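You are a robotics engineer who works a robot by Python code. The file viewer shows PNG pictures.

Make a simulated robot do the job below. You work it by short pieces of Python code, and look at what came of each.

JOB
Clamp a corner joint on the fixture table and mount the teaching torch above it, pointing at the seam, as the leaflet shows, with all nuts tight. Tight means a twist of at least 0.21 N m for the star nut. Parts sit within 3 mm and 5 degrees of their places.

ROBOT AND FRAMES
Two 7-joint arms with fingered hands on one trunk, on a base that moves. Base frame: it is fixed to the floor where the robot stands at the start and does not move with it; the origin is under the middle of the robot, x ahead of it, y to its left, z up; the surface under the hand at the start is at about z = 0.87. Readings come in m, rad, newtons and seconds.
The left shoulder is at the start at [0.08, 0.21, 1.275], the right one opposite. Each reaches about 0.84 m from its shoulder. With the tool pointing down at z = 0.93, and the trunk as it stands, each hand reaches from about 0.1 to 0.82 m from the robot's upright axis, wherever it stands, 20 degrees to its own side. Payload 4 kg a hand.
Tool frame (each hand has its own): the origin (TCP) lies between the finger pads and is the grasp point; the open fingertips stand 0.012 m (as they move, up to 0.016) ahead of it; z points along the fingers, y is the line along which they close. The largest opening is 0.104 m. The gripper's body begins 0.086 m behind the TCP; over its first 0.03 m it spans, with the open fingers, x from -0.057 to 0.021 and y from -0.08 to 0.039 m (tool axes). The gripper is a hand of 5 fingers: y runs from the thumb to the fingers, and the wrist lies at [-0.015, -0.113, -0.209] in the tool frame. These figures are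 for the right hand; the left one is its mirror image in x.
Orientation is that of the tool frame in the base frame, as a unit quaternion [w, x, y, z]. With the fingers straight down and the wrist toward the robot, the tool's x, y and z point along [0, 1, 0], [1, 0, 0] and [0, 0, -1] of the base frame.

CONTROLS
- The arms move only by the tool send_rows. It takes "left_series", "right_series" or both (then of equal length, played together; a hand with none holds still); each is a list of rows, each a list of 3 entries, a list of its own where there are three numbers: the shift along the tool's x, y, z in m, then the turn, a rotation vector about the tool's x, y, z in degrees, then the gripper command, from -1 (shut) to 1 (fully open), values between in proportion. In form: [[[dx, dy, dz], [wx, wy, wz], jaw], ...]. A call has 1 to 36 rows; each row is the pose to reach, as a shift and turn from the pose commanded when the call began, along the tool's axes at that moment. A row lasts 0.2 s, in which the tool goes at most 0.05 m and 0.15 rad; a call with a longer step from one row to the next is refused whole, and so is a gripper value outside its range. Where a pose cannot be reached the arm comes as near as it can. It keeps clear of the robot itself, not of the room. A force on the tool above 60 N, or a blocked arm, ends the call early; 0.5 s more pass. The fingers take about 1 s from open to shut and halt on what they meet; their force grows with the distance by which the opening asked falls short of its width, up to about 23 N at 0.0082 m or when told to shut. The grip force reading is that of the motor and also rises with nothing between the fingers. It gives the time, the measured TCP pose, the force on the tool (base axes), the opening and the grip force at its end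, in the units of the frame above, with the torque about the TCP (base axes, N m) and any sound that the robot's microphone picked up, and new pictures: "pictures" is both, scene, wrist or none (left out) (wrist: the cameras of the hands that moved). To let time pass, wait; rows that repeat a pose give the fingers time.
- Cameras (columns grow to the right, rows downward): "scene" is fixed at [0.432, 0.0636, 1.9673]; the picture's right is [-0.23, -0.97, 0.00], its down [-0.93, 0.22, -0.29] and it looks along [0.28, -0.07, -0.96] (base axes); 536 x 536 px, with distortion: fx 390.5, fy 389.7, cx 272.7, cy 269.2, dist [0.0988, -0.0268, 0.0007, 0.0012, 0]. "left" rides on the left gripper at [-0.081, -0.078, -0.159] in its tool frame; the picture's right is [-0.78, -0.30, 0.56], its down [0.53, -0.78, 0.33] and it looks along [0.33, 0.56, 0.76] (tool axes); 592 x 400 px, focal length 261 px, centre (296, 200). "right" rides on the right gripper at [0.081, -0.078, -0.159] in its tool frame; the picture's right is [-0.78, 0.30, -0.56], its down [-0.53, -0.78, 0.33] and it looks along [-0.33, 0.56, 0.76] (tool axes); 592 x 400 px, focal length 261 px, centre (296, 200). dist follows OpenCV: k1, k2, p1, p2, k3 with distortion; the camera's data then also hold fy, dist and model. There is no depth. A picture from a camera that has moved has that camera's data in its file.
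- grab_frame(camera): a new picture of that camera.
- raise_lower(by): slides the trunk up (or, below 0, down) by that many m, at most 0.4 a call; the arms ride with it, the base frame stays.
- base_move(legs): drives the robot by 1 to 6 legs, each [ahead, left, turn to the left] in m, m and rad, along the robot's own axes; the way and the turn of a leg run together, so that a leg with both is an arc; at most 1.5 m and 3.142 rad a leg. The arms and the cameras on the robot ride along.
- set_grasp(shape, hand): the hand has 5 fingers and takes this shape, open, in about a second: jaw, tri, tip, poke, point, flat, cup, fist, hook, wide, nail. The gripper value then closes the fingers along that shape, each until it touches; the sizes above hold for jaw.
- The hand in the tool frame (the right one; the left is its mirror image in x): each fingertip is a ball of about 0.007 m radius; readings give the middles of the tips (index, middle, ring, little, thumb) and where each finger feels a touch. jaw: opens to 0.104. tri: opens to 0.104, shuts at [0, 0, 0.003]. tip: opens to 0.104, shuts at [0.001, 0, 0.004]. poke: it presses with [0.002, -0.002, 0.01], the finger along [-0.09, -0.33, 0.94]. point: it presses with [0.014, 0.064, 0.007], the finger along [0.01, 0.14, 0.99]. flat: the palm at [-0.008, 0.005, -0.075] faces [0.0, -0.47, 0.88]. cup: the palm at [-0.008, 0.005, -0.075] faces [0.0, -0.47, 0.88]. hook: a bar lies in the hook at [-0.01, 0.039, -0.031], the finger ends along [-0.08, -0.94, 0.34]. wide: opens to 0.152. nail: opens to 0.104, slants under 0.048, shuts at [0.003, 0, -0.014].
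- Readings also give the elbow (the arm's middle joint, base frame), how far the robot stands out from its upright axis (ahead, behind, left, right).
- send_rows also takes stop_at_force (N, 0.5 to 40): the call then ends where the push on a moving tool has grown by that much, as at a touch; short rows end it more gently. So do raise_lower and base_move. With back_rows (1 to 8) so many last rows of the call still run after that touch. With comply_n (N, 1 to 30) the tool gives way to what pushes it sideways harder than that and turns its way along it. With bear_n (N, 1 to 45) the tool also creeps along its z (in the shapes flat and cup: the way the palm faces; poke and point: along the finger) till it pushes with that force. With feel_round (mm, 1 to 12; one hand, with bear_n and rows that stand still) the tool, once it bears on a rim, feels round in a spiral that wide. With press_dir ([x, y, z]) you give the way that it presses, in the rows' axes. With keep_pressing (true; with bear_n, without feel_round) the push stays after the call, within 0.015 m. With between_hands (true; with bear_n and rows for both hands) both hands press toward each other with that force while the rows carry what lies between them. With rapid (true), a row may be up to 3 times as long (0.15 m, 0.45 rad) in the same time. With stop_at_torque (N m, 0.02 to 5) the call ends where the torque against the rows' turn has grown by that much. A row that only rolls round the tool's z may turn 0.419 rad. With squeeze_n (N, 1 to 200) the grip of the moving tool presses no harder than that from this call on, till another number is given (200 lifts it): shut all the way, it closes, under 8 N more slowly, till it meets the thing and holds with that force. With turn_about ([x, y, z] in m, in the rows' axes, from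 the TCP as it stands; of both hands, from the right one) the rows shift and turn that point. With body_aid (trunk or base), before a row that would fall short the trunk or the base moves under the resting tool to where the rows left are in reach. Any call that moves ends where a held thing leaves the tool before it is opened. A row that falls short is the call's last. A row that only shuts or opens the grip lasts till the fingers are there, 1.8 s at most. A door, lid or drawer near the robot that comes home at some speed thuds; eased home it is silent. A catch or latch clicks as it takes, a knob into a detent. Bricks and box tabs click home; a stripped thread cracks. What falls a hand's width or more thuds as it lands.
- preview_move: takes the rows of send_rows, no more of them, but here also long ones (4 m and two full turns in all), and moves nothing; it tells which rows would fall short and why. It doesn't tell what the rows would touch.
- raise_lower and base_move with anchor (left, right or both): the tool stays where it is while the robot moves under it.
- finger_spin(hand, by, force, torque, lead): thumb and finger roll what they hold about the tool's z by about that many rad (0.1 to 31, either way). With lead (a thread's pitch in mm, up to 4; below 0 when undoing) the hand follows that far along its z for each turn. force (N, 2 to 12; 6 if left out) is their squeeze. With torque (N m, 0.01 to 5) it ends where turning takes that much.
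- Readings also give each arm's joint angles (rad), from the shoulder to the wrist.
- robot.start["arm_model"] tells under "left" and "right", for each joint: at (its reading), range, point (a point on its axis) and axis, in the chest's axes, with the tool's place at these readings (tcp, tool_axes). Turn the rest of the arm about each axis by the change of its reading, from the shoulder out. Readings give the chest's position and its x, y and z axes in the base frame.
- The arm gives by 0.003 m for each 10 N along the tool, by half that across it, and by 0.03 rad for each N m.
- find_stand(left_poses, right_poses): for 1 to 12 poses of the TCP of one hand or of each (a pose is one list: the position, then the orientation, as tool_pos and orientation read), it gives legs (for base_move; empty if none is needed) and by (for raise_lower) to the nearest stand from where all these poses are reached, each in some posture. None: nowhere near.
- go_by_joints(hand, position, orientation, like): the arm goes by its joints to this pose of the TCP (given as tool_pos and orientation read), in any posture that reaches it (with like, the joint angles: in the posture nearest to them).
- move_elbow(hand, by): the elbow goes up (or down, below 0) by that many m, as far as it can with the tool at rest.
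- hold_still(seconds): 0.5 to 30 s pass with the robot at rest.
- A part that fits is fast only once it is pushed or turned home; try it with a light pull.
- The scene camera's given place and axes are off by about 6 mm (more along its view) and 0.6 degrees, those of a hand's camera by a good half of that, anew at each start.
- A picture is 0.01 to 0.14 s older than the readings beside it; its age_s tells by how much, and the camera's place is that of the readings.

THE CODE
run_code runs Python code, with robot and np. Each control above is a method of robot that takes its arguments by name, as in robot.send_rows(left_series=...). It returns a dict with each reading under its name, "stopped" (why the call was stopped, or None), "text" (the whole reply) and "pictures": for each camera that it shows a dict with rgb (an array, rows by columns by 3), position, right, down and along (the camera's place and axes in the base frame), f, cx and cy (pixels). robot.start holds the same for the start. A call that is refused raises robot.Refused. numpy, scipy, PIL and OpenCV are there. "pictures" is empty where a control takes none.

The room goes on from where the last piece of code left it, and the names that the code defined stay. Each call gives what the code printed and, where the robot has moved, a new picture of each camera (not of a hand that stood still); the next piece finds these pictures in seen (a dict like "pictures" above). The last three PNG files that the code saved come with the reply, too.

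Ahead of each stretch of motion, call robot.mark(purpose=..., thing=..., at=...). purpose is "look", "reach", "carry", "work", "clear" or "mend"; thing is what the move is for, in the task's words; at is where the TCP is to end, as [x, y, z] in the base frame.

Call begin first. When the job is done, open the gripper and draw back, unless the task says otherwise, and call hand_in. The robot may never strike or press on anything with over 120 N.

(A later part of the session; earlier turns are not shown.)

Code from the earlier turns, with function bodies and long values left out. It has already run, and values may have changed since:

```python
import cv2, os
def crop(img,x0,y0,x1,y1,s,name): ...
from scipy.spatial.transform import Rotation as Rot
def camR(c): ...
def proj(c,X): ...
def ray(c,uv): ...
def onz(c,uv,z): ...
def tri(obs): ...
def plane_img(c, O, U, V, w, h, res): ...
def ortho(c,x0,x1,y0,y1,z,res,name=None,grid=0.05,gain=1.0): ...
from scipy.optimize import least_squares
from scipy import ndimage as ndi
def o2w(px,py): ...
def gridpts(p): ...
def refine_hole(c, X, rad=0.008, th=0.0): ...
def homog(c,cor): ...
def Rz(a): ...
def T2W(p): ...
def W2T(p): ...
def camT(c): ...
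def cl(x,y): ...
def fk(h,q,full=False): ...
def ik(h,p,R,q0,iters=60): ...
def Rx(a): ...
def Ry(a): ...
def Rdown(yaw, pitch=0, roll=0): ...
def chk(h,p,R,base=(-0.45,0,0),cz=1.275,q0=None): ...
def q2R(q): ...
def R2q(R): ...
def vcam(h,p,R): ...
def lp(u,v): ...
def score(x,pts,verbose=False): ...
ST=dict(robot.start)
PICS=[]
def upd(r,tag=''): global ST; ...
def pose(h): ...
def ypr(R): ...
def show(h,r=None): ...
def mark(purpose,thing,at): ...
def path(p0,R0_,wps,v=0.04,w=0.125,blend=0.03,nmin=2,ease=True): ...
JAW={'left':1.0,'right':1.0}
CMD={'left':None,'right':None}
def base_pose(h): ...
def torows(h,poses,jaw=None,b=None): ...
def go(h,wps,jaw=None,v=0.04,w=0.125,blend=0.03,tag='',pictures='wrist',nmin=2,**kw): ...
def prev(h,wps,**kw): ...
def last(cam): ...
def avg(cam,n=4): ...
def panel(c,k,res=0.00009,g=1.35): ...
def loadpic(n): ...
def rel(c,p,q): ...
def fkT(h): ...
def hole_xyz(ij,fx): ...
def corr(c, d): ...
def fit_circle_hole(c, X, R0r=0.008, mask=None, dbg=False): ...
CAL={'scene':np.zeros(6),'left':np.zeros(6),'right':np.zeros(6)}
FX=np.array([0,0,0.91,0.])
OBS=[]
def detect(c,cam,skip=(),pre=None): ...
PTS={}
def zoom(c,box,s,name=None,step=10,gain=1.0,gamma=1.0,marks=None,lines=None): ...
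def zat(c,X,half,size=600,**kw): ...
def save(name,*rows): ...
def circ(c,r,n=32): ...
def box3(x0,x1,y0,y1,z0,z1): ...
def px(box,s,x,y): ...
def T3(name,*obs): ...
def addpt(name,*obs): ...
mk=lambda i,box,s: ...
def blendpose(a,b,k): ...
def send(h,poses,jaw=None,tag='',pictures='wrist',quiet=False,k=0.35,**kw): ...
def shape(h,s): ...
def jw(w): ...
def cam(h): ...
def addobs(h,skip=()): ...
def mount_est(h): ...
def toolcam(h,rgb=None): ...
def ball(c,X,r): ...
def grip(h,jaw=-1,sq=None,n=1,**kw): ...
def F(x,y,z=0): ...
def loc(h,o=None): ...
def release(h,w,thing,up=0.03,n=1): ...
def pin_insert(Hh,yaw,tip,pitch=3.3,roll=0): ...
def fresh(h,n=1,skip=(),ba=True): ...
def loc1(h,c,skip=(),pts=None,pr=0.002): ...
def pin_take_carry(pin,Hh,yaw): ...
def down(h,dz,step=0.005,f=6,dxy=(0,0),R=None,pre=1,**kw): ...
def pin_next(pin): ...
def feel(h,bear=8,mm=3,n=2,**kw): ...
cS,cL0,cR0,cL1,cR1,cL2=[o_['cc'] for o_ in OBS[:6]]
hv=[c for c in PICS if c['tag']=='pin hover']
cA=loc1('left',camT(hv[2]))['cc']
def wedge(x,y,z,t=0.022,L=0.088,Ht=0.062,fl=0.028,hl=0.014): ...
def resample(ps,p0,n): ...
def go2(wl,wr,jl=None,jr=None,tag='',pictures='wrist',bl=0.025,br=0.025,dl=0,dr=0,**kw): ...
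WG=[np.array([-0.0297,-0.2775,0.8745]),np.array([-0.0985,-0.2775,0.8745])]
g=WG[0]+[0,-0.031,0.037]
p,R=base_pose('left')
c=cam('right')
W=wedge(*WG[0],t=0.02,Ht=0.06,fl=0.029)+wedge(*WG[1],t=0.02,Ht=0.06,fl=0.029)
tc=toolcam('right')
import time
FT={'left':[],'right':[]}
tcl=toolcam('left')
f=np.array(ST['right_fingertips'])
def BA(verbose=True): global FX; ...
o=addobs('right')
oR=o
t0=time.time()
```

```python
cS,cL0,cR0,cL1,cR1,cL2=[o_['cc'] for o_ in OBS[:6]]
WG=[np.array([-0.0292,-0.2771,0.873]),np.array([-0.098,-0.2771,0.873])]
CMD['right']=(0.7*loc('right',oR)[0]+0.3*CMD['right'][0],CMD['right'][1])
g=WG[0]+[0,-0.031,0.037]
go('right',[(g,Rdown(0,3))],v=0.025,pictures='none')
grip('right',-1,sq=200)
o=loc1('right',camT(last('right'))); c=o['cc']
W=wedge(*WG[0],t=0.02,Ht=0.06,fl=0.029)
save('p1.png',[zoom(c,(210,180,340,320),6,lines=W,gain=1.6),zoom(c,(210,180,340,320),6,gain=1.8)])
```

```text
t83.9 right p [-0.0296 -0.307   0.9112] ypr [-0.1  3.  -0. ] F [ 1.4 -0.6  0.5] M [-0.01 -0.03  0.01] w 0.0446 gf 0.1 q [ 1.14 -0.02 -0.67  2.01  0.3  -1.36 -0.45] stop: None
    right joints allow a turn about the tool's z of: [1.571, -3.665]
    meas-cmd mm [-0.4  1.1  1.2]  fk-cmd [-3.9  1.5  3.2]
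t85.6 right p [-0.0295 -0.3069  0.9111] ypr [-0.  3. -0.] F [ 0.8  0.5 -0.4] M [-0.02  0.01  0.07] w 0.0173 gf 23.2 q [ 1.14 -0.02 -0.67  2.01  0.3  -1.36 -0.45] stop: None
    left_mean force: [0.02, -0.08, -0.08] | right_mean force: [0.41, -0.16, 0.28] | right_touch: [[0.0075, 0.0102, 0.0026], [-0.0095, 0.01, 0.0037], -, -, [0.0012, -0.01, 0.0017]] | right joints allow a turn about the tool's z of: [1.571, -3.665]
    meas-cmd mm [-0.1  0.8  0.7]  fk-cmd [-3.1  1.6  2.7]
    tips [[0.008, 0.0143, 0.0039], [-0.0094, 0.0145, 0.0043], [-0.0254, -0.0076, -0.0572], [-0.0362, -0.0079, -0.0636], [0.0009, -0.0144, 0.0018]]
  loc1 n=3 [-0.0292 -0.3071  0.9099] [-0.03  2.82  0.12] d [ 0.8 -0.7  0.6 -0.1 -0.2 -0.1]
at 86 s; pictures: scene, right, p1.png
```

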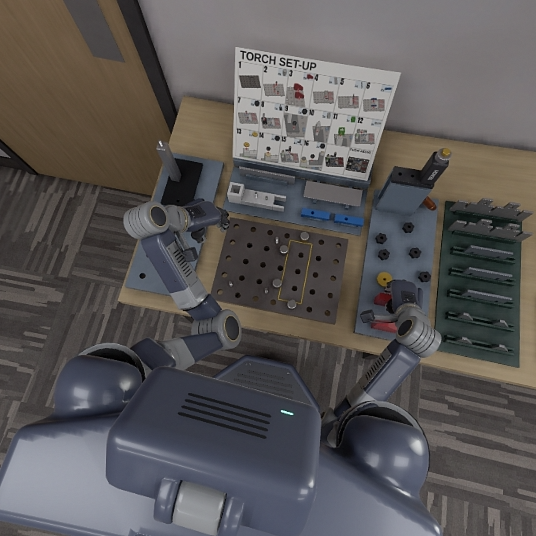

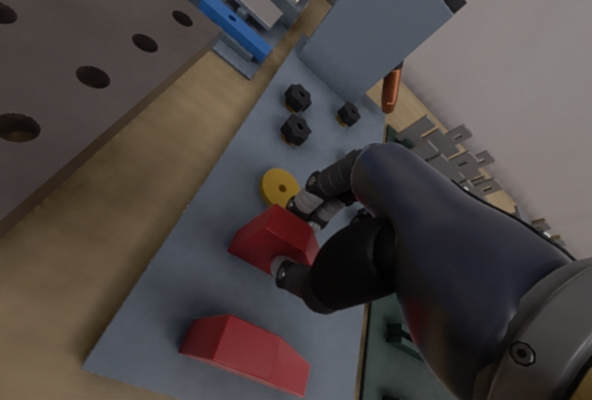

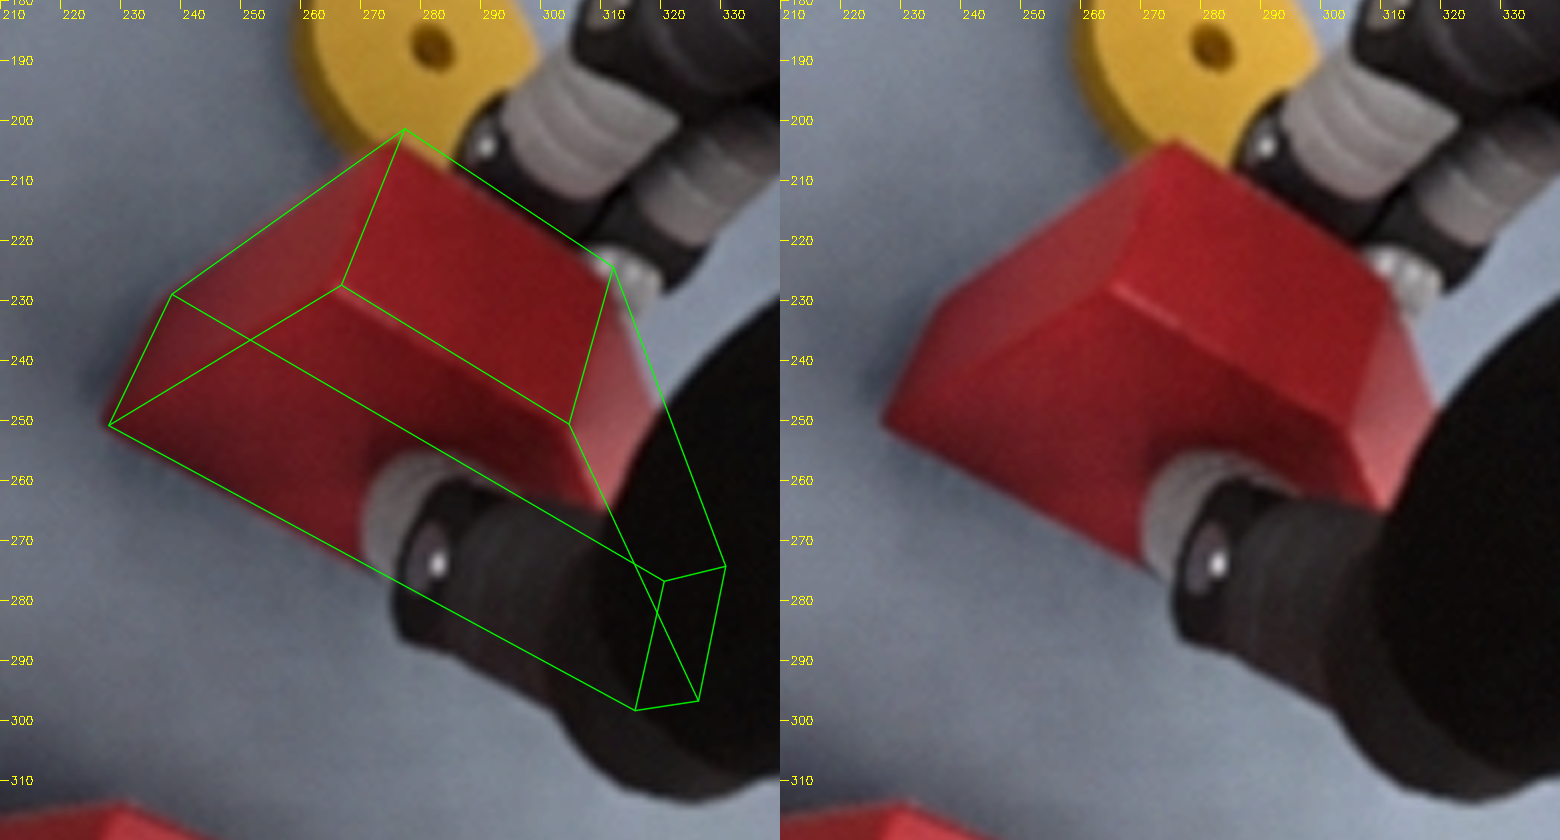

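```python
cg=c; pg,Rg=o['pose']
def lift_carry(h,up,wps,v0=0.015,blend=0.02,**kw):
    p,R=base_pose(h)
    ps=path(p,R,[(p+[0,0,up],R)],v=v0,nmin=3)
    ps=ps[:-1]+path(*ps[-2],wps,blend=blend)
    return send(h,ps,**kw)
CMD['right']=(0.5*(pg+CMD['right'][0]),CMD['right'][1])
p,R=base_pose('right'); seat=F(0.05,-0.0755-0.030,0.037); hov=seat+[0,0,0.024]
mark('carry','red angle block',seat)
lift_carry('right',0.03,[(p+[0,0,0.055],R),(p+[0.01,0.04,0.085],R),(hov+[-0.01,-0.025,0.03],Rdown(0,3)),(hov+[0,0,0.008],Rdown(0,3)),(hov,Rdown(0,3))],tag='wedge over')
o=loc1('right',camT(last('right'))); c=o['cc']; p,R=o['pose']
def xf(L,p0,R0_,p1,R1_): return [ (np.array(l)-p0)@R0_@R1_.T+p1 for l in L]
Wl=wedge(-0.0294,-0.2762,0.873,t=0.02,Ht=0.06,fl=0.029)
save('p1.png',[zoom(c,(180,180,340,320),5,lines=xf(Wl,pg,Rg,p,R),gain=1.6),zoom(c,(180,180,340,320),5,gain=2.2)])
Lc=loc1('left',camT(avg('left',2)))['cc']; Sc=corr(camT(avg('scene',2)),CAL['scene'])
save('p2.png',[zoom(Lc,(400,0,540,110),6,gain=1.5,lines=xf(Wl,pg,Rg,p,R)),zat(Sc,[-0.05,-0.32,0.873],0.06,660,gain=1.3,lines=[circ([-0.0292,-0.2771-0.0245,0.873],0.008),circ([-0.0292,-0.2771-0.0745,0.873],0.008)])])
```

```text
t88.5 right p [ 0.0544 -0.1051  0.9699] ypr [-0.1  3.  -0. ] F [ 0.3 -0.6 -2.8] M [ 0.01  0.02 -0.02] w 0.0146 gf 23.1 q [ 0.44  0.48 -0.94  1.86  0.03 -1.54  0.57] stop: None
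    right_touch: [[0.009, 0.0101, 0.0044], [-0.0092, 0.0098, 0.003], -, -, [0.0006, -0.0097, 0.0025]] | right joints allow a turn about the tool's z of: [0.873, -3.665]
    meas-cmd mm [2.6 0.6 2.5]  fk-cmd [-0.9  1.2  3.5]
  loc1 n=8 [ 0.0535 -0.1051  0.9675] [-0.06  2.87  0.05] d [ 0.9 -0.7  1.3  0.8 -1.  -1.5]
  loc1 n=22 [0.0303 0.1879 1.0078] [-40.03   0.26  -0.21] d [ 0.4 -0.5 -0.2 -0.6  0.5 -0.3]
box 367 288 scale 15.000
at 88 s; pictures: scene, right, p1.png, p2.png
```

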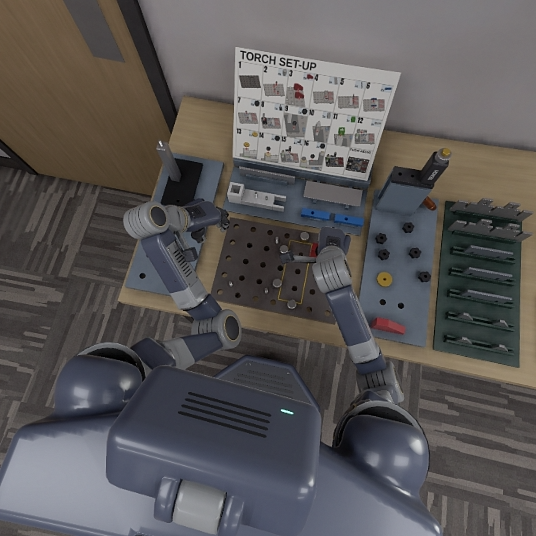

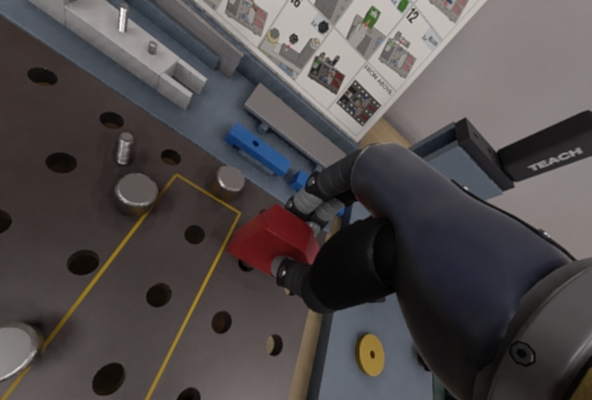

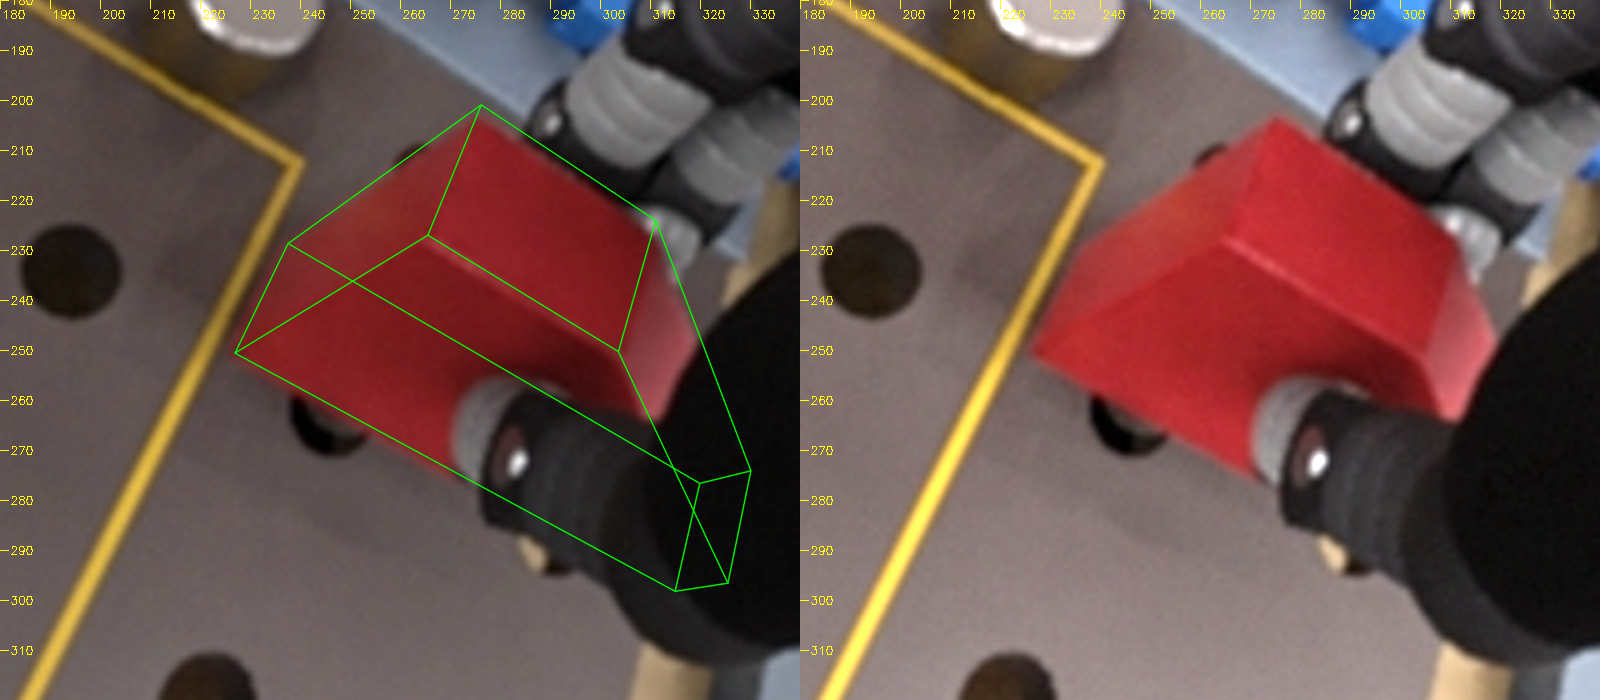

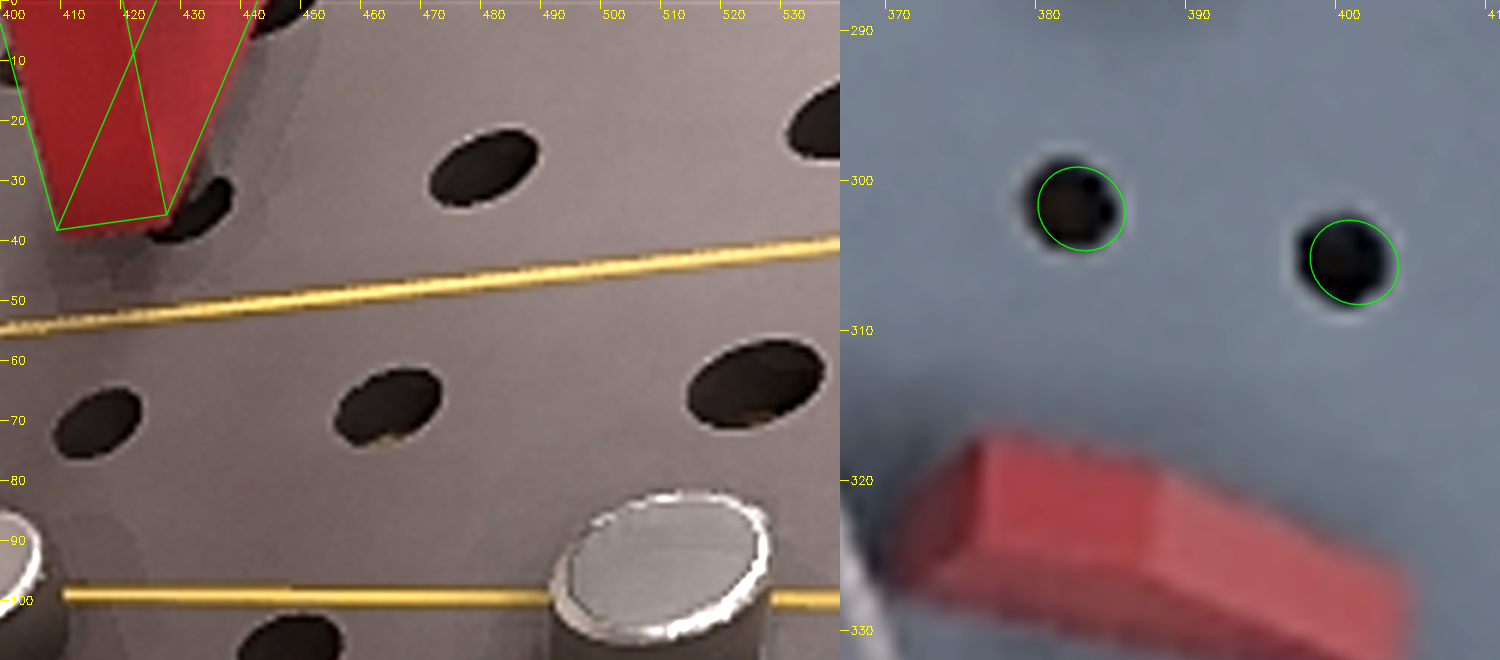

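```python
h1=onz(Sc,px((367,288),15,1069-840,204),0.873); h2=onz(Sc,px((367,288),15,1343-840,258),0.873); print(h1,h2)
PEG=Rg.T@(h1-pg); print(PEG)
d=F(0.05,-0.1)-(p+R@PEG); print(d)
CMD['right']=(p,CMD['right'][1])
down('right',0.028,dxy=d[:2],f=7,tag='wedge in')
o=loc1('right',camT(last('right'))); p,R=o['pose']; print(F(0.05,-0.1)-(p+R@PEG))
```

```text
[-0.0288 -0.2993  0.873 ] [-0.0289 -0.3496  0.873 ]
[ 0.0077 -0.0014  0.0369]
[-0.0021 -0.0028 -0.0241]
t90.7 right p [ 0.0504 -0.1096  0.9487] ypr [-0.   3.3  0.1] F [ 1.4  0.8 -0.9] M [ 0.03 -0.04  0.  ] w 0.0145 gf 23.0 q [ 0.48  0.4  -0.96  1.85 -0.02 -1.46  0.54] stop: stopped in row 7 (right hand): the force on the tool changed by as much as was asked; the commanded pose now lies on the row's line, as far along as the tool got
    right_touch: [[0.0095, 0.0099, 0.0039], [-0.0087, 0.0101, 0.0041], -, -, [0.0016, -0.0095, 0.0024]] | right joints allow a turn about the tool's z of: [1.047, -3.665] | stopped in row 7 (right hand): the force on the tool changed by as much as was asked; the commanded pose now lies on the row's line, as far along as the tool got
    meas-cmd mm [-1.  -1.6  9.2]  fk-cmd [-3.   1.3  9.8]
  loc1 n=8 [ 0.0511 -0.1076  0.946 ] [0.05 3.28 0.2 ] d [ 0.7  0.8  2.  -0.1 -0.2  0.7]
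[ 0.     -0.0004 -0.0026]
at 91 s; pictures: scene, right
```

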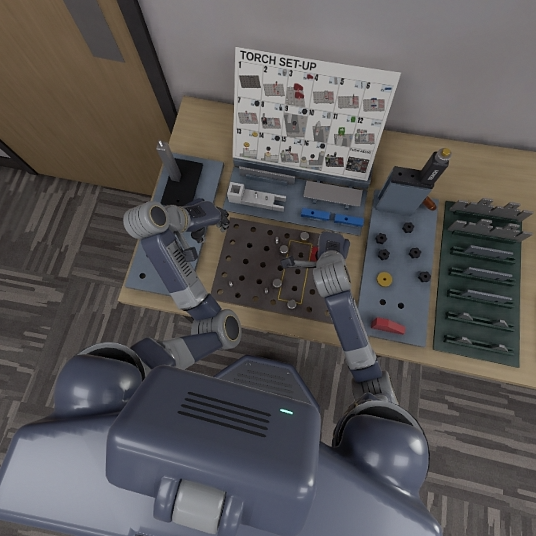

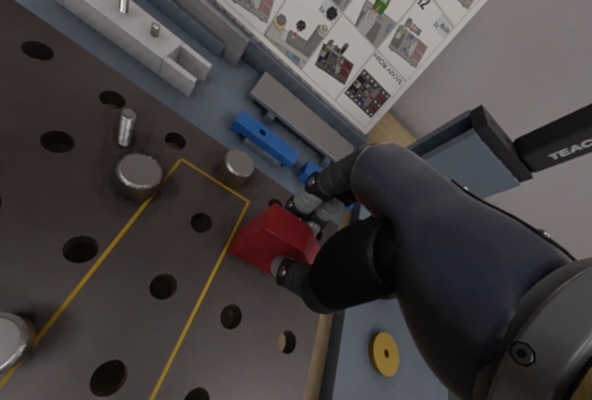

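```python
Lc=loc1('left',camT(avg('left',2)))['cc']
s0=F(0.05,-0.077); Wf=wedge(*s0,t=0.02,Ht=0.06,fl=0.029)
save('p2.png',[zoom(Lc,(400,0,470,70),10,gain=1.6,lines=Wf),zoom(Lc,(400,0,470,70),10,gain=1.8)],[zoom(o['cc'],(210,190,310,290),7,gain=1.9,lines=Wf),zoom(o['cc'],(210,190,310,290),7,gain=2.2)])
```

```text
loc1 n=21 [0.0305 0.1881 1.0074] [-40.03   0.25  -0.23] d [ 0.4 -0.6 -0.2 -0.5  0.7 -0.6]
at 91 s; pictures: p2.png
```

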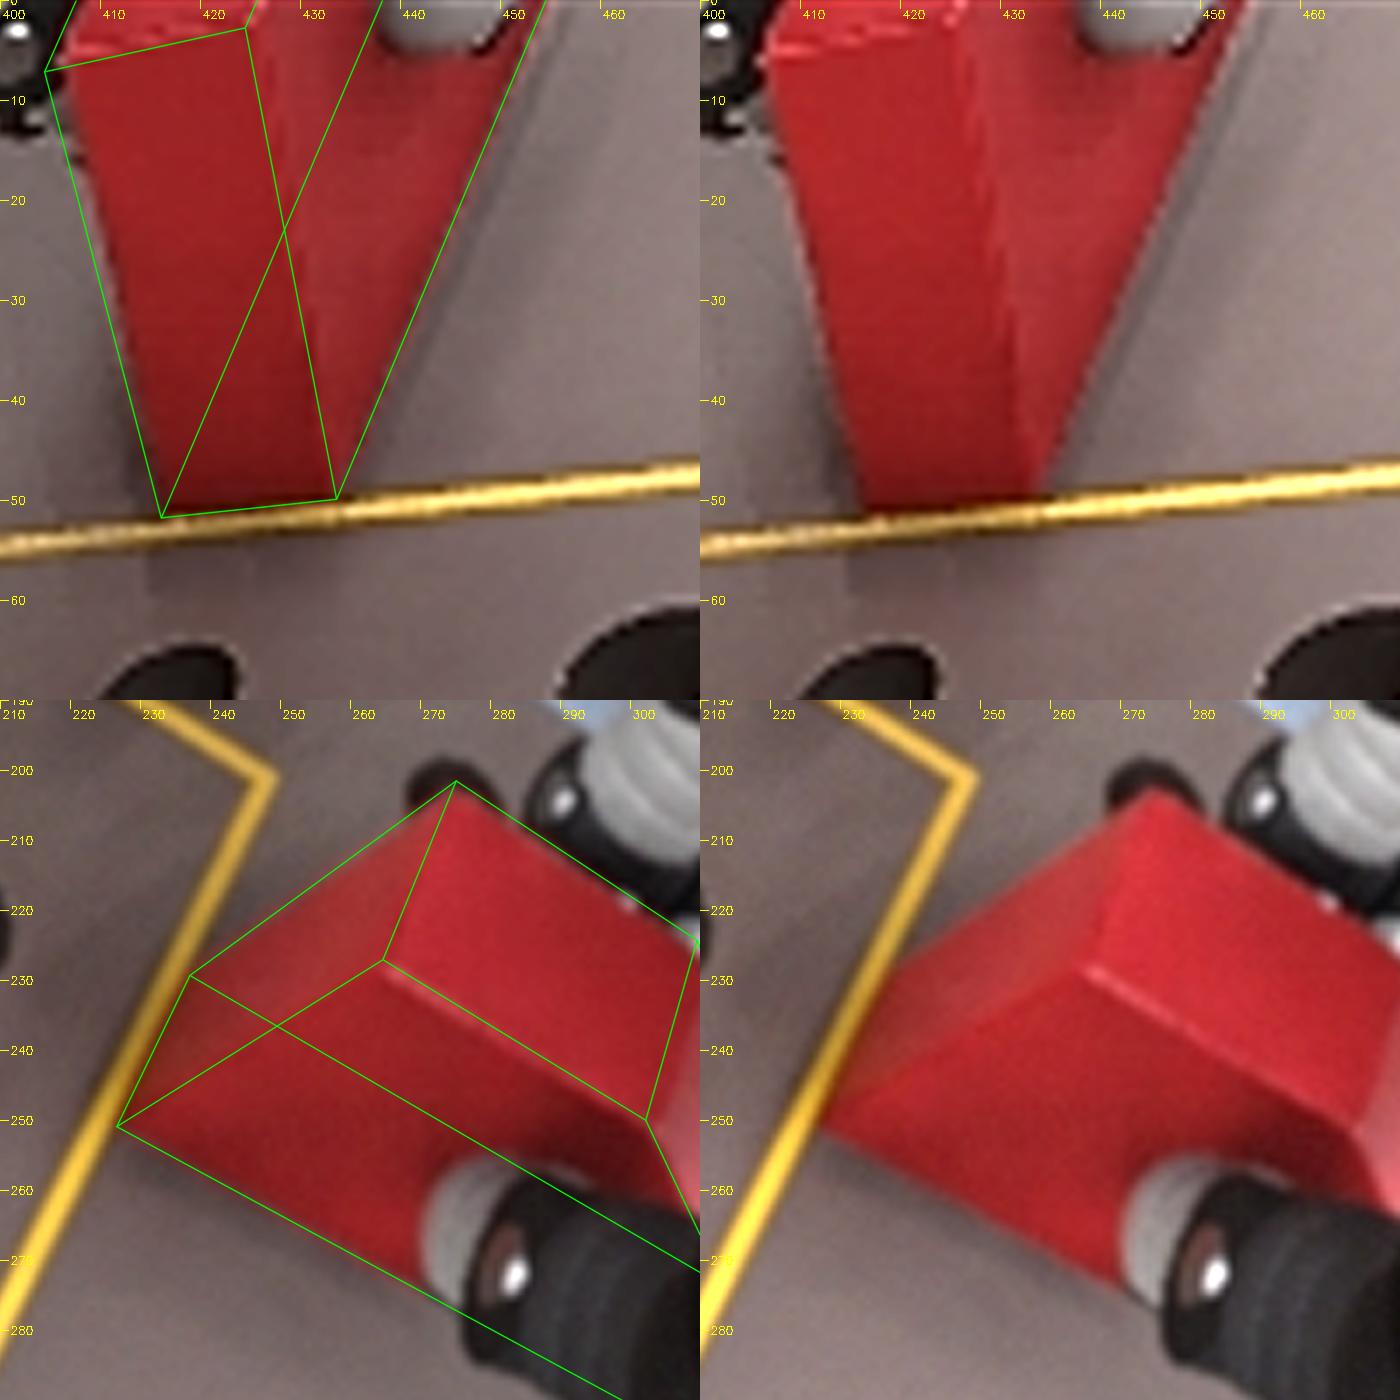

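```python
CMD['right']=(o['pose'][0],CMD['right'][1])
release('right',0.044,'red angle block',up=0.05)
p,R=base_pose('right'); g=WG[1]+[0,-0.031,0.037]
mark('reach','red angle block',g)
go('right',[(p+[0,0,0.06],R),(g+[0.02,0.03,0.10],Rdown(0,3)),(g+[0,0,0.045],Rdown(0,3))],blend=0.02,tag='wedge2 hover')
o=loc1('right',camT(last('right')),pts=None); c=o['cc']
W=wedge(*WG[1],t=0.02,Ht=0.06,fl=0.029)
Lc=loc1('left',camT(avg('left',2)))['cc']
save('p1.png',[zoom(c,(190,190,310,310),6,lines=W+[circ(h1,0.008),circ(h2,0.008)],gain=1.6),zoom(Lc,(400,0,472,72),10,gain=1.6,lines=Wf)])
```

```text
t94.8 right p [-0.0984 -0.3081  0.9569] ypr [ 0.1  2.8 -0. ] F [-0.1  0.5  1.4] M [ 0.01 -0.02  0.04] w 0.0442 gf 0.1 q [ 1.18 -0.15 -0.5   2.28  0.37 -1.59 -0.6 ] stop: None
    right joints allow a turn about the tool's z of: [1.396, -3.84]
    meas-cmd mm [-0.4 -0.   1.9]  fk-cmd [-3.   0.7  3. ]
  loc1 n=6 [-0.099  -0.3082  0.9552] [0.09 2.79 0.04] d [ 0.3 -0.6  0.8 -0.7  0.2  0.5]
  loc1 n=22 [0.0304 0.1878 1.0077] [-40.03   0.25  -0.22] d [ 0.4 -0.5 -0.1 -0.6  0.6 -0.4]
at 95 s; pictures: scene, right, p1.png
```

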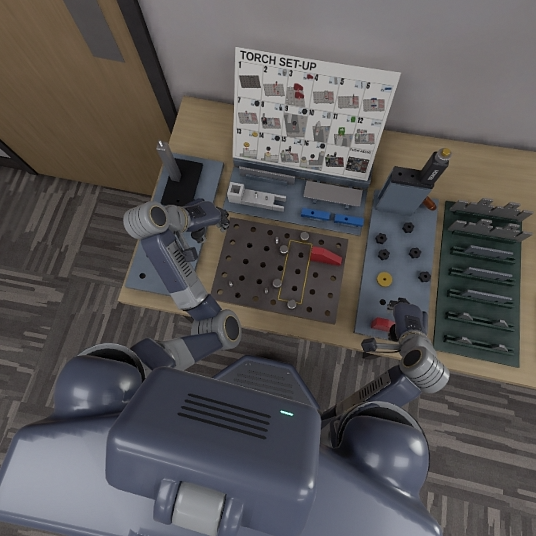

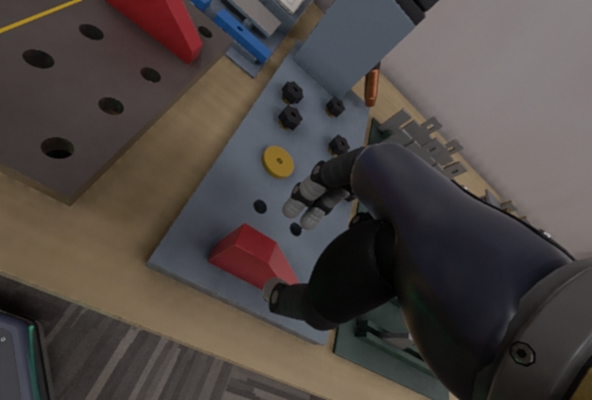

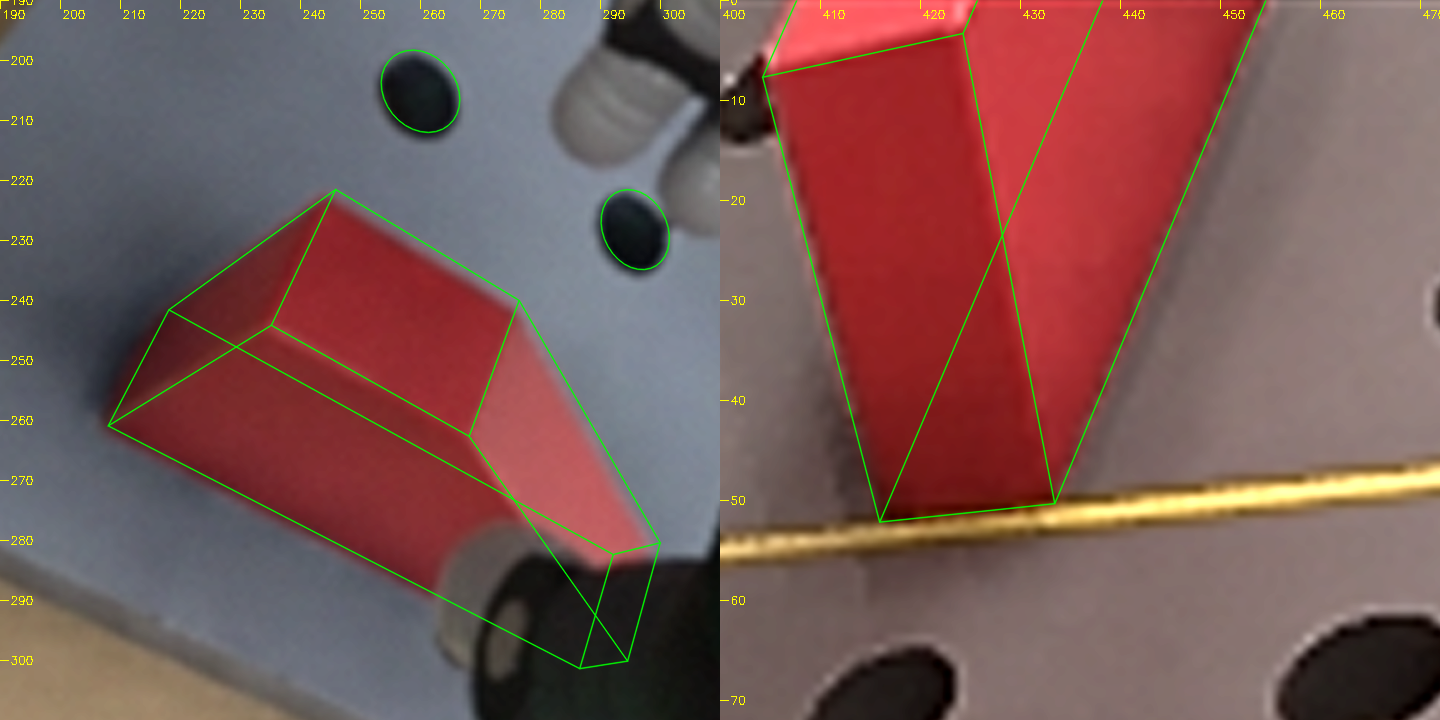

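```python
cg1=cg
CMD['right']=(o['pose'][0],CMD['right'][1]); g=np.array([-0.0987,-0.3075,0.9100])
go('right',[(g,Rdown(0,3))],v=0.025,pictures='none')
grip('right',-1,pictures='none')
assert 0.012<ST['right_grip_width']<0.022
p,R=base_pose('right'); seat=F(-0.05,-0.1)-Rdown(0,3)@PEG; hov=seat+[0,0,0.023]
mark('carry','red angle block',seat)
lift_carry('right',0.03,[(p+[0,0,0.055],R),(p+[0.01,0.04,0.085],R),(hov+[-0.005,-0.025,0.03],Rdown(0,3)),(hov+[0,0,0.008],Rdown(0,3)),(hov,Rdown(0,3))],tag='wedge2 over')
o=loc1('right',camT(last('right'))); c=o['cc']; p,R=o['pose']
Lc=loc1('left',camT(avg('left',2)))['cc']
ref=[c_ for c_ in PICS if c_['tag']=='wedge over'][0]
def redmask(rgb): 
    a=rgb.astype(float); return (a[...,0]-a[...,1]).astype(np.float32)
a=redmask(ref['rgb'])[195:280,220:300]; b=redmask(c['rgb'])[195:280,220:300]
wm=np.eye(2,3,dtype=np.float32); cc_,wm=cv2.findTransformECC(a,b,wm,cv2.MOTION_EUCLIDEAN); print(cc_,wm)
Wt=xf(Wl,pg,Rg,p,R)
save('p1.png',[zoom(c,(200,190,330,310),6,lines=Wt,gain=1.8),zoom(Lc,(480,0,592,112),720/112,gain=1.6,lines=Wt)[:720]])
```

```text
t95.9 right p [-0.0986 -0.308   0.9109] ypr [-0.1  2.7  0. ] F [ 0.   0.7 -0.1] M [-0.02  0.   -0.01] w 0.0442 gf 0.1 q [ 1.23 -0.27 -0.49  2.18  0.35 -1.43 -0.75] stop: None
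    right joints allow a turn about the tool's z of: [1.745, -3.84]
    meas-cmd mm [ 0.1 -0.5  0.9]  fk-cmd [-1.1 -0.4  3.2]
t97.8 right p [-0.0985 -0.3082  0.9112] ypr [-0.1  2.7  0. ] F [ 0.5  0.  -0.2] M [ 0.02 -0.06 -0.03] w 0.0131 gf 23.3 q [ 1.23 -0.27 -0.49  2.18  0.35 -1.43 -0.75] stop: None
    left_mean force: [0.16, -0.11, 0.0] | right_mean force: [0.25, -0.05, 0.13] | right_touch: [[0.0109, 0.0079, 0.0046], [-0.0086, 0.0082, 0.0036], -, -, [0.0002, -0.012, 0.0029]] | right joints allow a turn about the tool's z of: [1.745, -3.84]
    meas-cmd mm [ 0.2 -0.5  0.9]  fk-cmd [-1.1 -0.3  2.8]
    tips [[0.0095, 0.012, 0.0043], [-0.009, 0.0122, 0.0045], [-0.025, -0.0075, -0.0594], [-0.0356, -0.0081, -0.0662], [-0.0003, -0.0155, 0.0035]]
t100.7 right p [-0.0488 -0.1091  0.9672] ypr [-0.1  2.8 -0.1] F [ 0.9  0.6 -2.8] M [0.   0.02 0.02] w 0.012 gf 23.0 q [ 0.67  0.05 -1.13  2.19 -0.25 -1.58  0.39] stop: None
    right_touch: [[0.0094, 0.0075, 0.0038], [-0.007, 0.0089, 0.0041], -, -, [0.0006, -0.0123, 0.0023]] | right joints allow a turn about the tool's z of: [0.698, -4.363]
    meas-cmd mm [-0.2 -1.3  0.8]  fk-cmd [-1.7 -0.3  1.7]
  loc1 n=14 [-0.0484 -0.1081  0.9652] [-0.01  2.7  -0.01] d [ 0.1 -0.1  1.6 -0.9  0.2 -0.9]
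  loc1 n=21 [0.0302 0.188  1.0075] [-40.03   0.25  -0.23] d [ 0.4 -0.4 -0.3 -0.6  0.6 -0.3]
0.9660937947999948 [[ 1.     -0.0004 -2.7586]
 [ 0.0004  1.      1.0315]]
at 101 s; pictures: scene, right, p1.png
```

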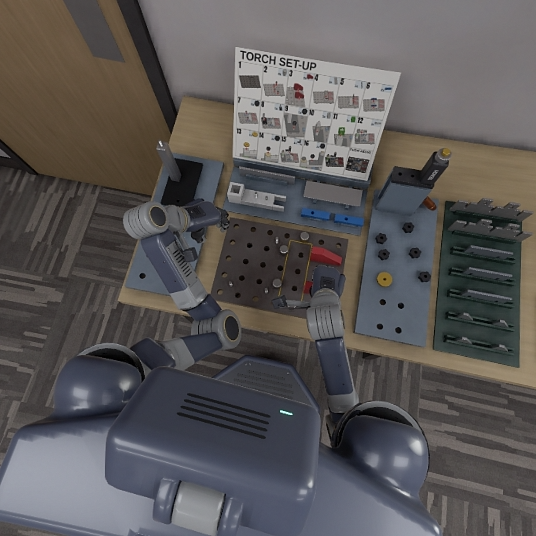

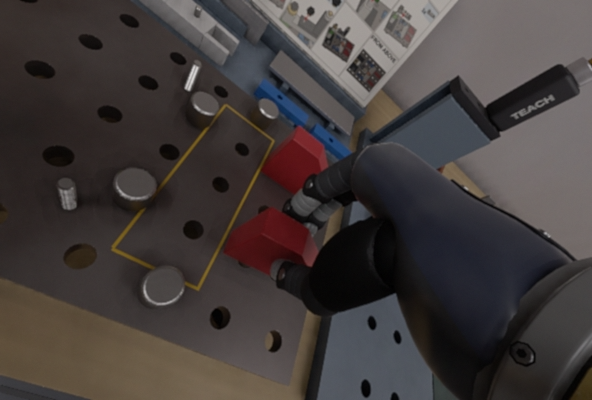

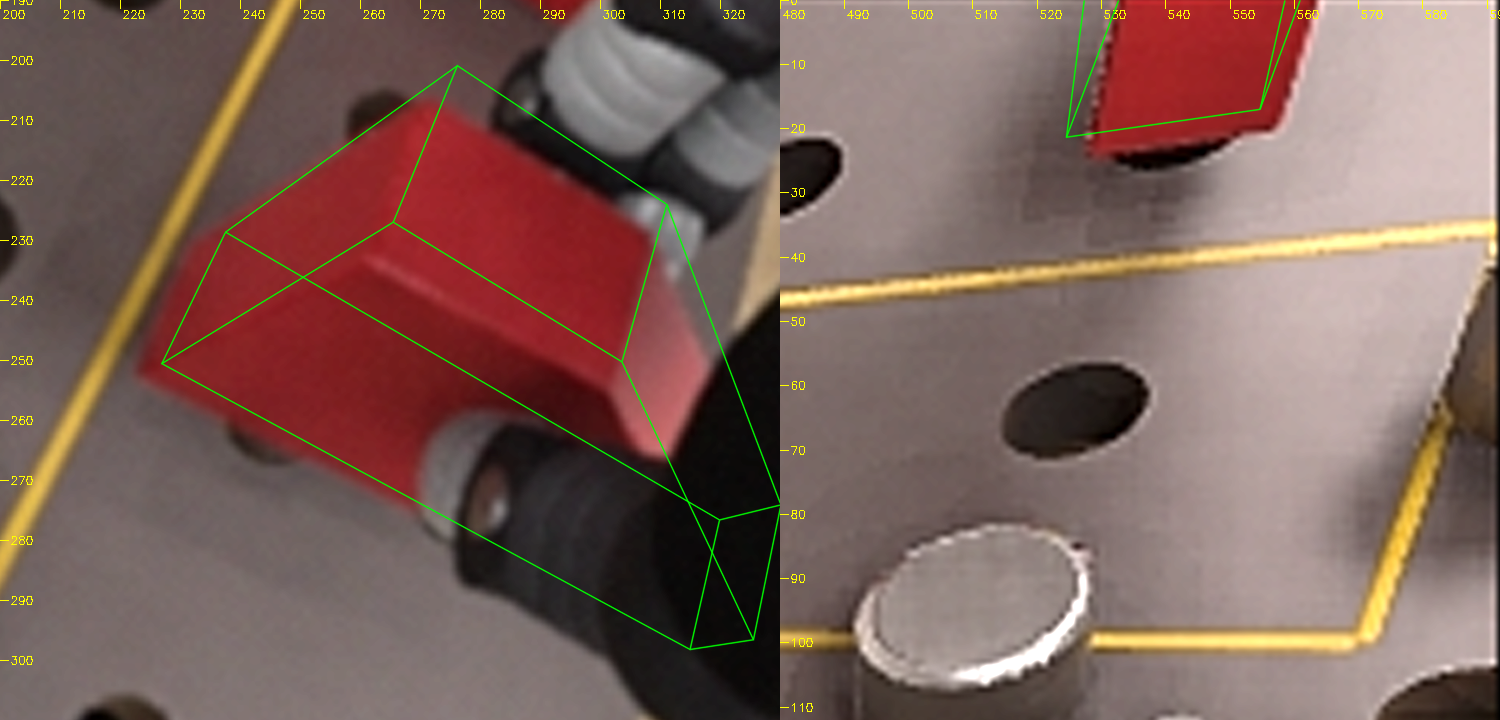

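```python
def fitpose(obs,p0,R0_=np.eye(3),sp=0.004,sr=0.05,verbose=True):
    """obs: list of (cam, model point, pixel)"""
    def res(x):
        R=Rot.from_rotvec(x[3:]).as_matrix()@R0_
        return np.r_[np.concatenate([(proj(c,p0+x[:3]+R@np.array(X))-uv)/0.6 for c,X,uv in obs]),x[:3]/sp,x[3:]/sr]
    s=least_squares(res,np.zeros(6),x_scale=0.001); R=Rot.from_rotvec(s.x[3:]).as_matrix()@R0_
    if verbose: print('fit',p0+s.x[:3],'rot deg',np.round(Rot.from_matrix(R).as_rotvec(degrees=True),2),'res',np.round(s.fun[:-6]*0.6,1))
    return p0+s.x[:3],R
b=0.0005
MP=dict(tf=[0.01-b,0.023-b,0.06-b],tn=[-0.01+b,0.023-b,0.06-b],sn=[-0.01+b,-0.0065,0.06-b],bn=[-0.01+b,0.023-b,0],bf=[0.01-b,0.023-b,0])
A=lambda k,x,y:(c,MP[k],px((200,190),6,x,y)); B=lambda k,x,y:(Lc,MP[k],px((480,0),720/112,x,y))
pw,Rw=fitpose([A('tf',427,99),A('tn',362,258),A('sn',611,392),A('bn',136,374),A('bf',193,243),B('bf',307,158),B('bn',499,129)],p+R@PEG)
print(F(-0.05,-0.1))
oo=loc1('right',camT(ref)); A=lambda k,x,y:(oo['cc'],MP[k],px((180,180),5,x,y))
fitpose([A('tf',477,117),A('tn',425,241),A('sn',617,358),A('bn',232,353),A('bf',285,243)],oo['pose'][0]+oo['pose'][1]@PEG); print(oo['pose'][0]+oo['pose'][1]@PEG)
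```

```text
fit [-0.0504 -0.0973  0.9267] rot deg [ 1.64 -1.49  2.88] res [ 0.   0.3  1.1  0.3 -2.  -0.8 -0.   0.   0.1 -0.   0.4 -0.6 -0.4 -0.4]
[-0.0481 -0.1001  0.9064]
  loc1 n=8 [ 0.0535 -0.1051  0.9675] [-0.06  2.87  0.05] d [ 0.9 -0.7  1.3  0.8 -1.  -1.5]
fit [ 0.0528 -0.0962  0.9313] rot deg [ 0.41 -0.98  0.3 ] res [ 0.  -0.3  0.1  0.2 -0.1  0.   0.2 -0.4 -0.2  0.5]
[ 0.054  -0.0974  0.9305]
at 101 s; pictures: none, as the robot has not moved
```

```python
def feat(c,kind):
    a=c['rgb'].astype(np.float32)
    f={'red':lambda:(a[...,0]-a[...,1])/(a[...,0]+a[...,1]+10)*200,'blue':lambda:(a[...,2]-a[...,0])/(a[...,2]+a[...,0]+10)*200,'green':lambda:(a[...,1]-a[...,2])/(a[...,1]+a[...,2]+10)*200,'yellow':lambda:(a[...,0]-a[...,2])/(a[...,0]+a[...,2]+10)*200,'gray':lambda:a.mean(2)}[kind]()
    return f.astype(np.float32)
def edgefit(edges,p0,R0_=np.eye(3),sp=0.004,sr=0.05,rng=(4,2.5,1.5),n=10,verbose=True,minr=1.0):
    """edges: (cam, kind, A, B) model segments; strongest gradient across each is sought"""
    fc={}; x=np.zeros(6); sr=np.ones(3)*sr; sp=np.ones(3)*sp
    def P(x): return p0+x[:3],Rot.from_rotvec(x[3:]).as_matrix()@R0_
    for rg in rng:
        p,R=P(x); M=[]
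        for e in edges:
            c,kind,A,B=e[:4]; pol=e[4] if len(e)>4 else 0
            f=fc.setdefault((id(c),kind),None)
            if f is None: f=fc[(id(c),kind)]=feat(c,kind)
            Xm=np.array(A)+np.linspace(0.05,0.95,n)[:,None]*(np.array(B,float)-np.array(A))
            uv=proj(c,p+Xm@R.T); t=uv[-1]-uv[0]; t/=np.linalg.norm(t); nr=np.array([-t[1],t[0]])
            ss=np.arange(-rg-1.5,rg+1.51,0.1); v=0
            for a in(-1,0,1):
                g=(uv[:,None,:]+a*t+ss[None,:,None]*nr).astype(np.float32); v=v+cv2.remap(f,g[...,0],g[...,1],cv2.INTER_CUBIC)/3
            gr=ndi.gaussian_filter1d(v,5,axis=1,order=1)*10
            gr=np.abs(gr) if pol==0 else gr*pol
            gr[:,np.abs(ss)>rg]=0; k=gr.argmax(1)
            ok=(gr.max(1)>minr)&(np.abs(ss[k])<rg-0.15)&(uv[:,0]>2)&(uv[:,1]>2)&(uv[:,0]<f.shape[1]-3)&(uv[:,1]<f.shape[0]-3)
            M.append((c,Xm[ok],(uv+ss[k][:,None]*nr)[ok],nr))
        def res(x,split=False):
            p,R=P(x); o=[((proj(c,p+X@R.T)-U)@nr)/0.5 if len(X) else np.zeros(0) for c,X,U,nr in M]
            return o if split else np.concatenate(o+[x[:3]/sp,x[3:]/sr])
        s=least_squares(res,x,loss='soft_l1',x_scale=0.001); x=s.x
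    p,R=P(x)
    if verbose:
        sd=np.sqrt(np.diag(np.linalg.inv(s.jac.T@s.jac)))
        print('edgefit',p,'rot deg',np.round(Rot.from_matrix(R).as_rotvec(degrees=True),2),'sd',np.round(sd[:3]*1000,1),np.round(np.degrees(sd[3:]),1),'res',[(len(a),round(float(np.mean(a))*.5,1)) if len(a) else 0 for a in res(x,True)])
    return p,R
def place(L,p,R): return [p+np.array(l)@R.T for l in L]
WM=wedge(0,0.023,0,t=0.02,Ht=0.06,fl=0.0295)
def wedges_R(c): return [(c,'red',[0.01,0.023,0.0],[0.01,0.023,0.058]),(c,'red',[0.0095,0.021,0.0597],[0.0095,-0.004,0.0597]),(c,'red',[-0.01,0.023,0],[0.01,0.023,0]),(c,'red',[-0.01,0.023,0],[-0.01,-0.018,0]),(c,'gray',[-0.01,0.02,0.059],[-0.01,-0.005,0.059]),(c,'gray',[-0.009,-0.0065,0.06],[0.009,-0.0065,0.06])]
def wedges_L(c): return [(c,'red',[0.01,0.023,0.0],[0.01,0.023,0.025]),(c,'red',[-0.01,0.023,0],[0.01,0.023,0]),(c,'red',[-0.01,0.023,0],[-0.01,-0.01,0])]
c=loc1('right',camT(avg('right',3)))['cc']
pw,Rw=edgefit(wedges_R(c)+wedges_L(Lc),pw,Rw)
pw1,Rw1=edgefit(wedges_R(oo['cc']),oo['pose'][0]+oo['pose'][1]@PEG); print(oo['pose'][0]+oo['pose'][1]@PEG)
edgefit(wedges_L(Lc)+[(c,'red',[-0.01,0.023,0],[0.01,0.023,0]),(c,'red',[0.01,0.023,0.0],[0.01,0.023,0.058]),(c,'red',[-0.01,0.023,0],[-0.01,-0.005,0]),(c,'red',[0.0095,0.021,0.0597],[0.0095,-0.004,0.0597])],F(0.05,-0.1)); print(F(0.05,-0.1))
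Wt=place(WM,pw,Rw)
save('p1.png',[zoom(c,(200,190,330,310),6,lines=Wt,gain=1.8),zoom(Lc,(480,0,592,112),720/112,gain=1.6,lines=Wt)[:720]])
```

```text
loc1 n=14 [-0.0484 -0.1081  0.9652] [-0.01  2.69 -0.01] d [ 0.1 -0.2  1.6 -0.8  0.2 -0.8]
edgefit [-0.0498 -0.0974  0.9259] rot deg [ 3.31 -1.1   4.34] sd [0.1 0.2 0.4] [0.3 0.2 0.4] res [(7, -0.0), (3, 0.0), (10, -0.0), (10, 0.0), (10, 0.0), (10, -0.1), (8, -0.2), (5, 0.5), (6, 0.1)]
edgefit [ 0.052  -0.0961  0.9319] rot deg [ 1.12 -0.14 -0.1 ] sd [0.4 0.2 1. ] [0.4 0.2 0.5] res [(10, -0.0), (7, 0.4), (10, 0.1), (10, -0.1), (10, -0.0), (9, -0.1)]
[ 0.054  -0.0974  0.9305]
edgefit [ 0.051  -0.0999  0.907 ] rot deg [0.55 6.41 0.99] sd [0.3 0.2 0.4] [0.6 0.8 0.9] res [(9, -0.5), (9, 0.5), (10, 0.2), (10, -0.1), (10, 0.1), (10, -0.2), (10, 0.2)]
[ 0.0519 -0.1002  0.9064]
at 101 s; pictures: p1.png
```

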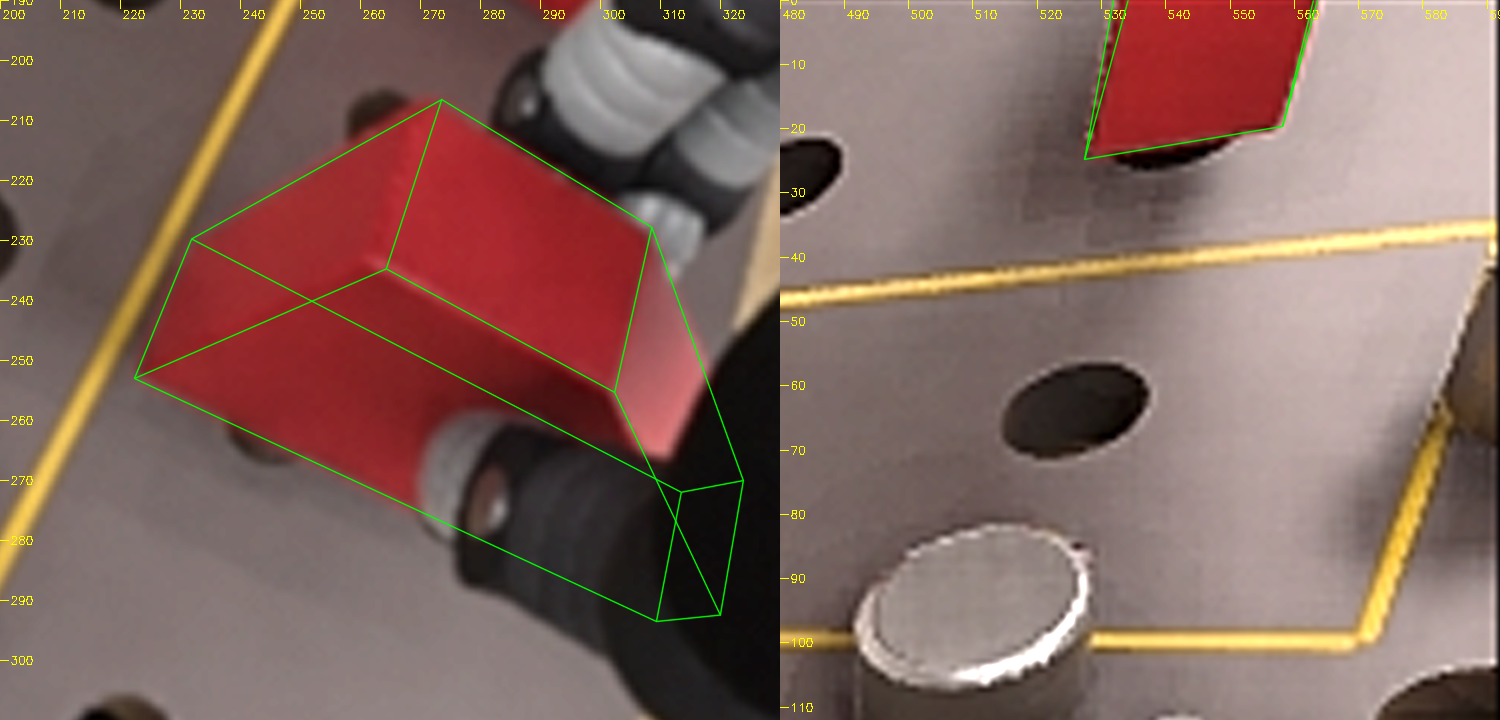

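```python
def wedges_R2(c): return wedges_R(c)[:5]+[(c,'gray',[-0.009,0.0225,0.0595],[0.009,0.0225,0.0595]),(c,'gray',[-0.0097,0.0227,0.005],[-0.0097,0.0227,0.055])]
A=lambda k,x,y:(c,MP[k],px((200,190),6,x,y)); B=lambda k,x,y:(Lc,MP[k],px((480,0),720/112,x,y))
pw0,Rw0=fitpose([A('tf',427,99),A('tn',364,258),A('bn',136,376),A('bf',192,241),B('bf',306,158),B('bn',500,128)],p+R@PEG,Rz(0.06))
pw,Rw=edgefit(wedges_R2(c)+wedges_L(Lc),pw0,Rw0,minr=0.6,rng=(2.5,1.5,1.5))
pw1,Rw1=edgefit(wedges_R2(oo['cc']),oo['pose'][0]+oo['pose'][1]@PEG,minr=0.6,rng=(2.5,1.5,1.5))
Wt=place(WM,pw,Rw)
save('p1.png',[zoom(c,(200,190,330,310),6,lines=Wt,gain=1.8),zoom(oo['cc'],(200,190,330,310),6,lines=place(WM,pw1,Rw1),gain=1.8)])
```

```text
fit [-0.0503 -0.0972  0.9265] rot deg [ 1.42 -1.35  3.12] res [-0.5 -0.   0.4  0.  -0.2 -0.3  0.   0.4  0.5 -0.3 -0.6 -0. ]
edgefit [-0.0499 -0.0977  0.9257] rot deg [ 1.44 -0.87  4.09] sd [0.1 0.2 0.4] [0.2 0.2 0.3] res [(10, -0.1), (5, 0.1), (10, 0.0), (10, 0.2), (10, -0.1), (9, -0.1), (10, 0.2), (9, -0.3), (8, 0.5), (6, 0.2)]
edgefit [ 0.0499 -0.0952  0.9369] rot deg [-0.43 -0.71 -0.07] sd [0.4 0.3 1. ] [0.2 0.3 0.4] res [(8, -0.6), (6, 0.2), (10, 0.2), (10, 0.1), (10, -0.1), (9, -0.2), (10, 0.0)]
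at 101 s; pictures: p1.png
```

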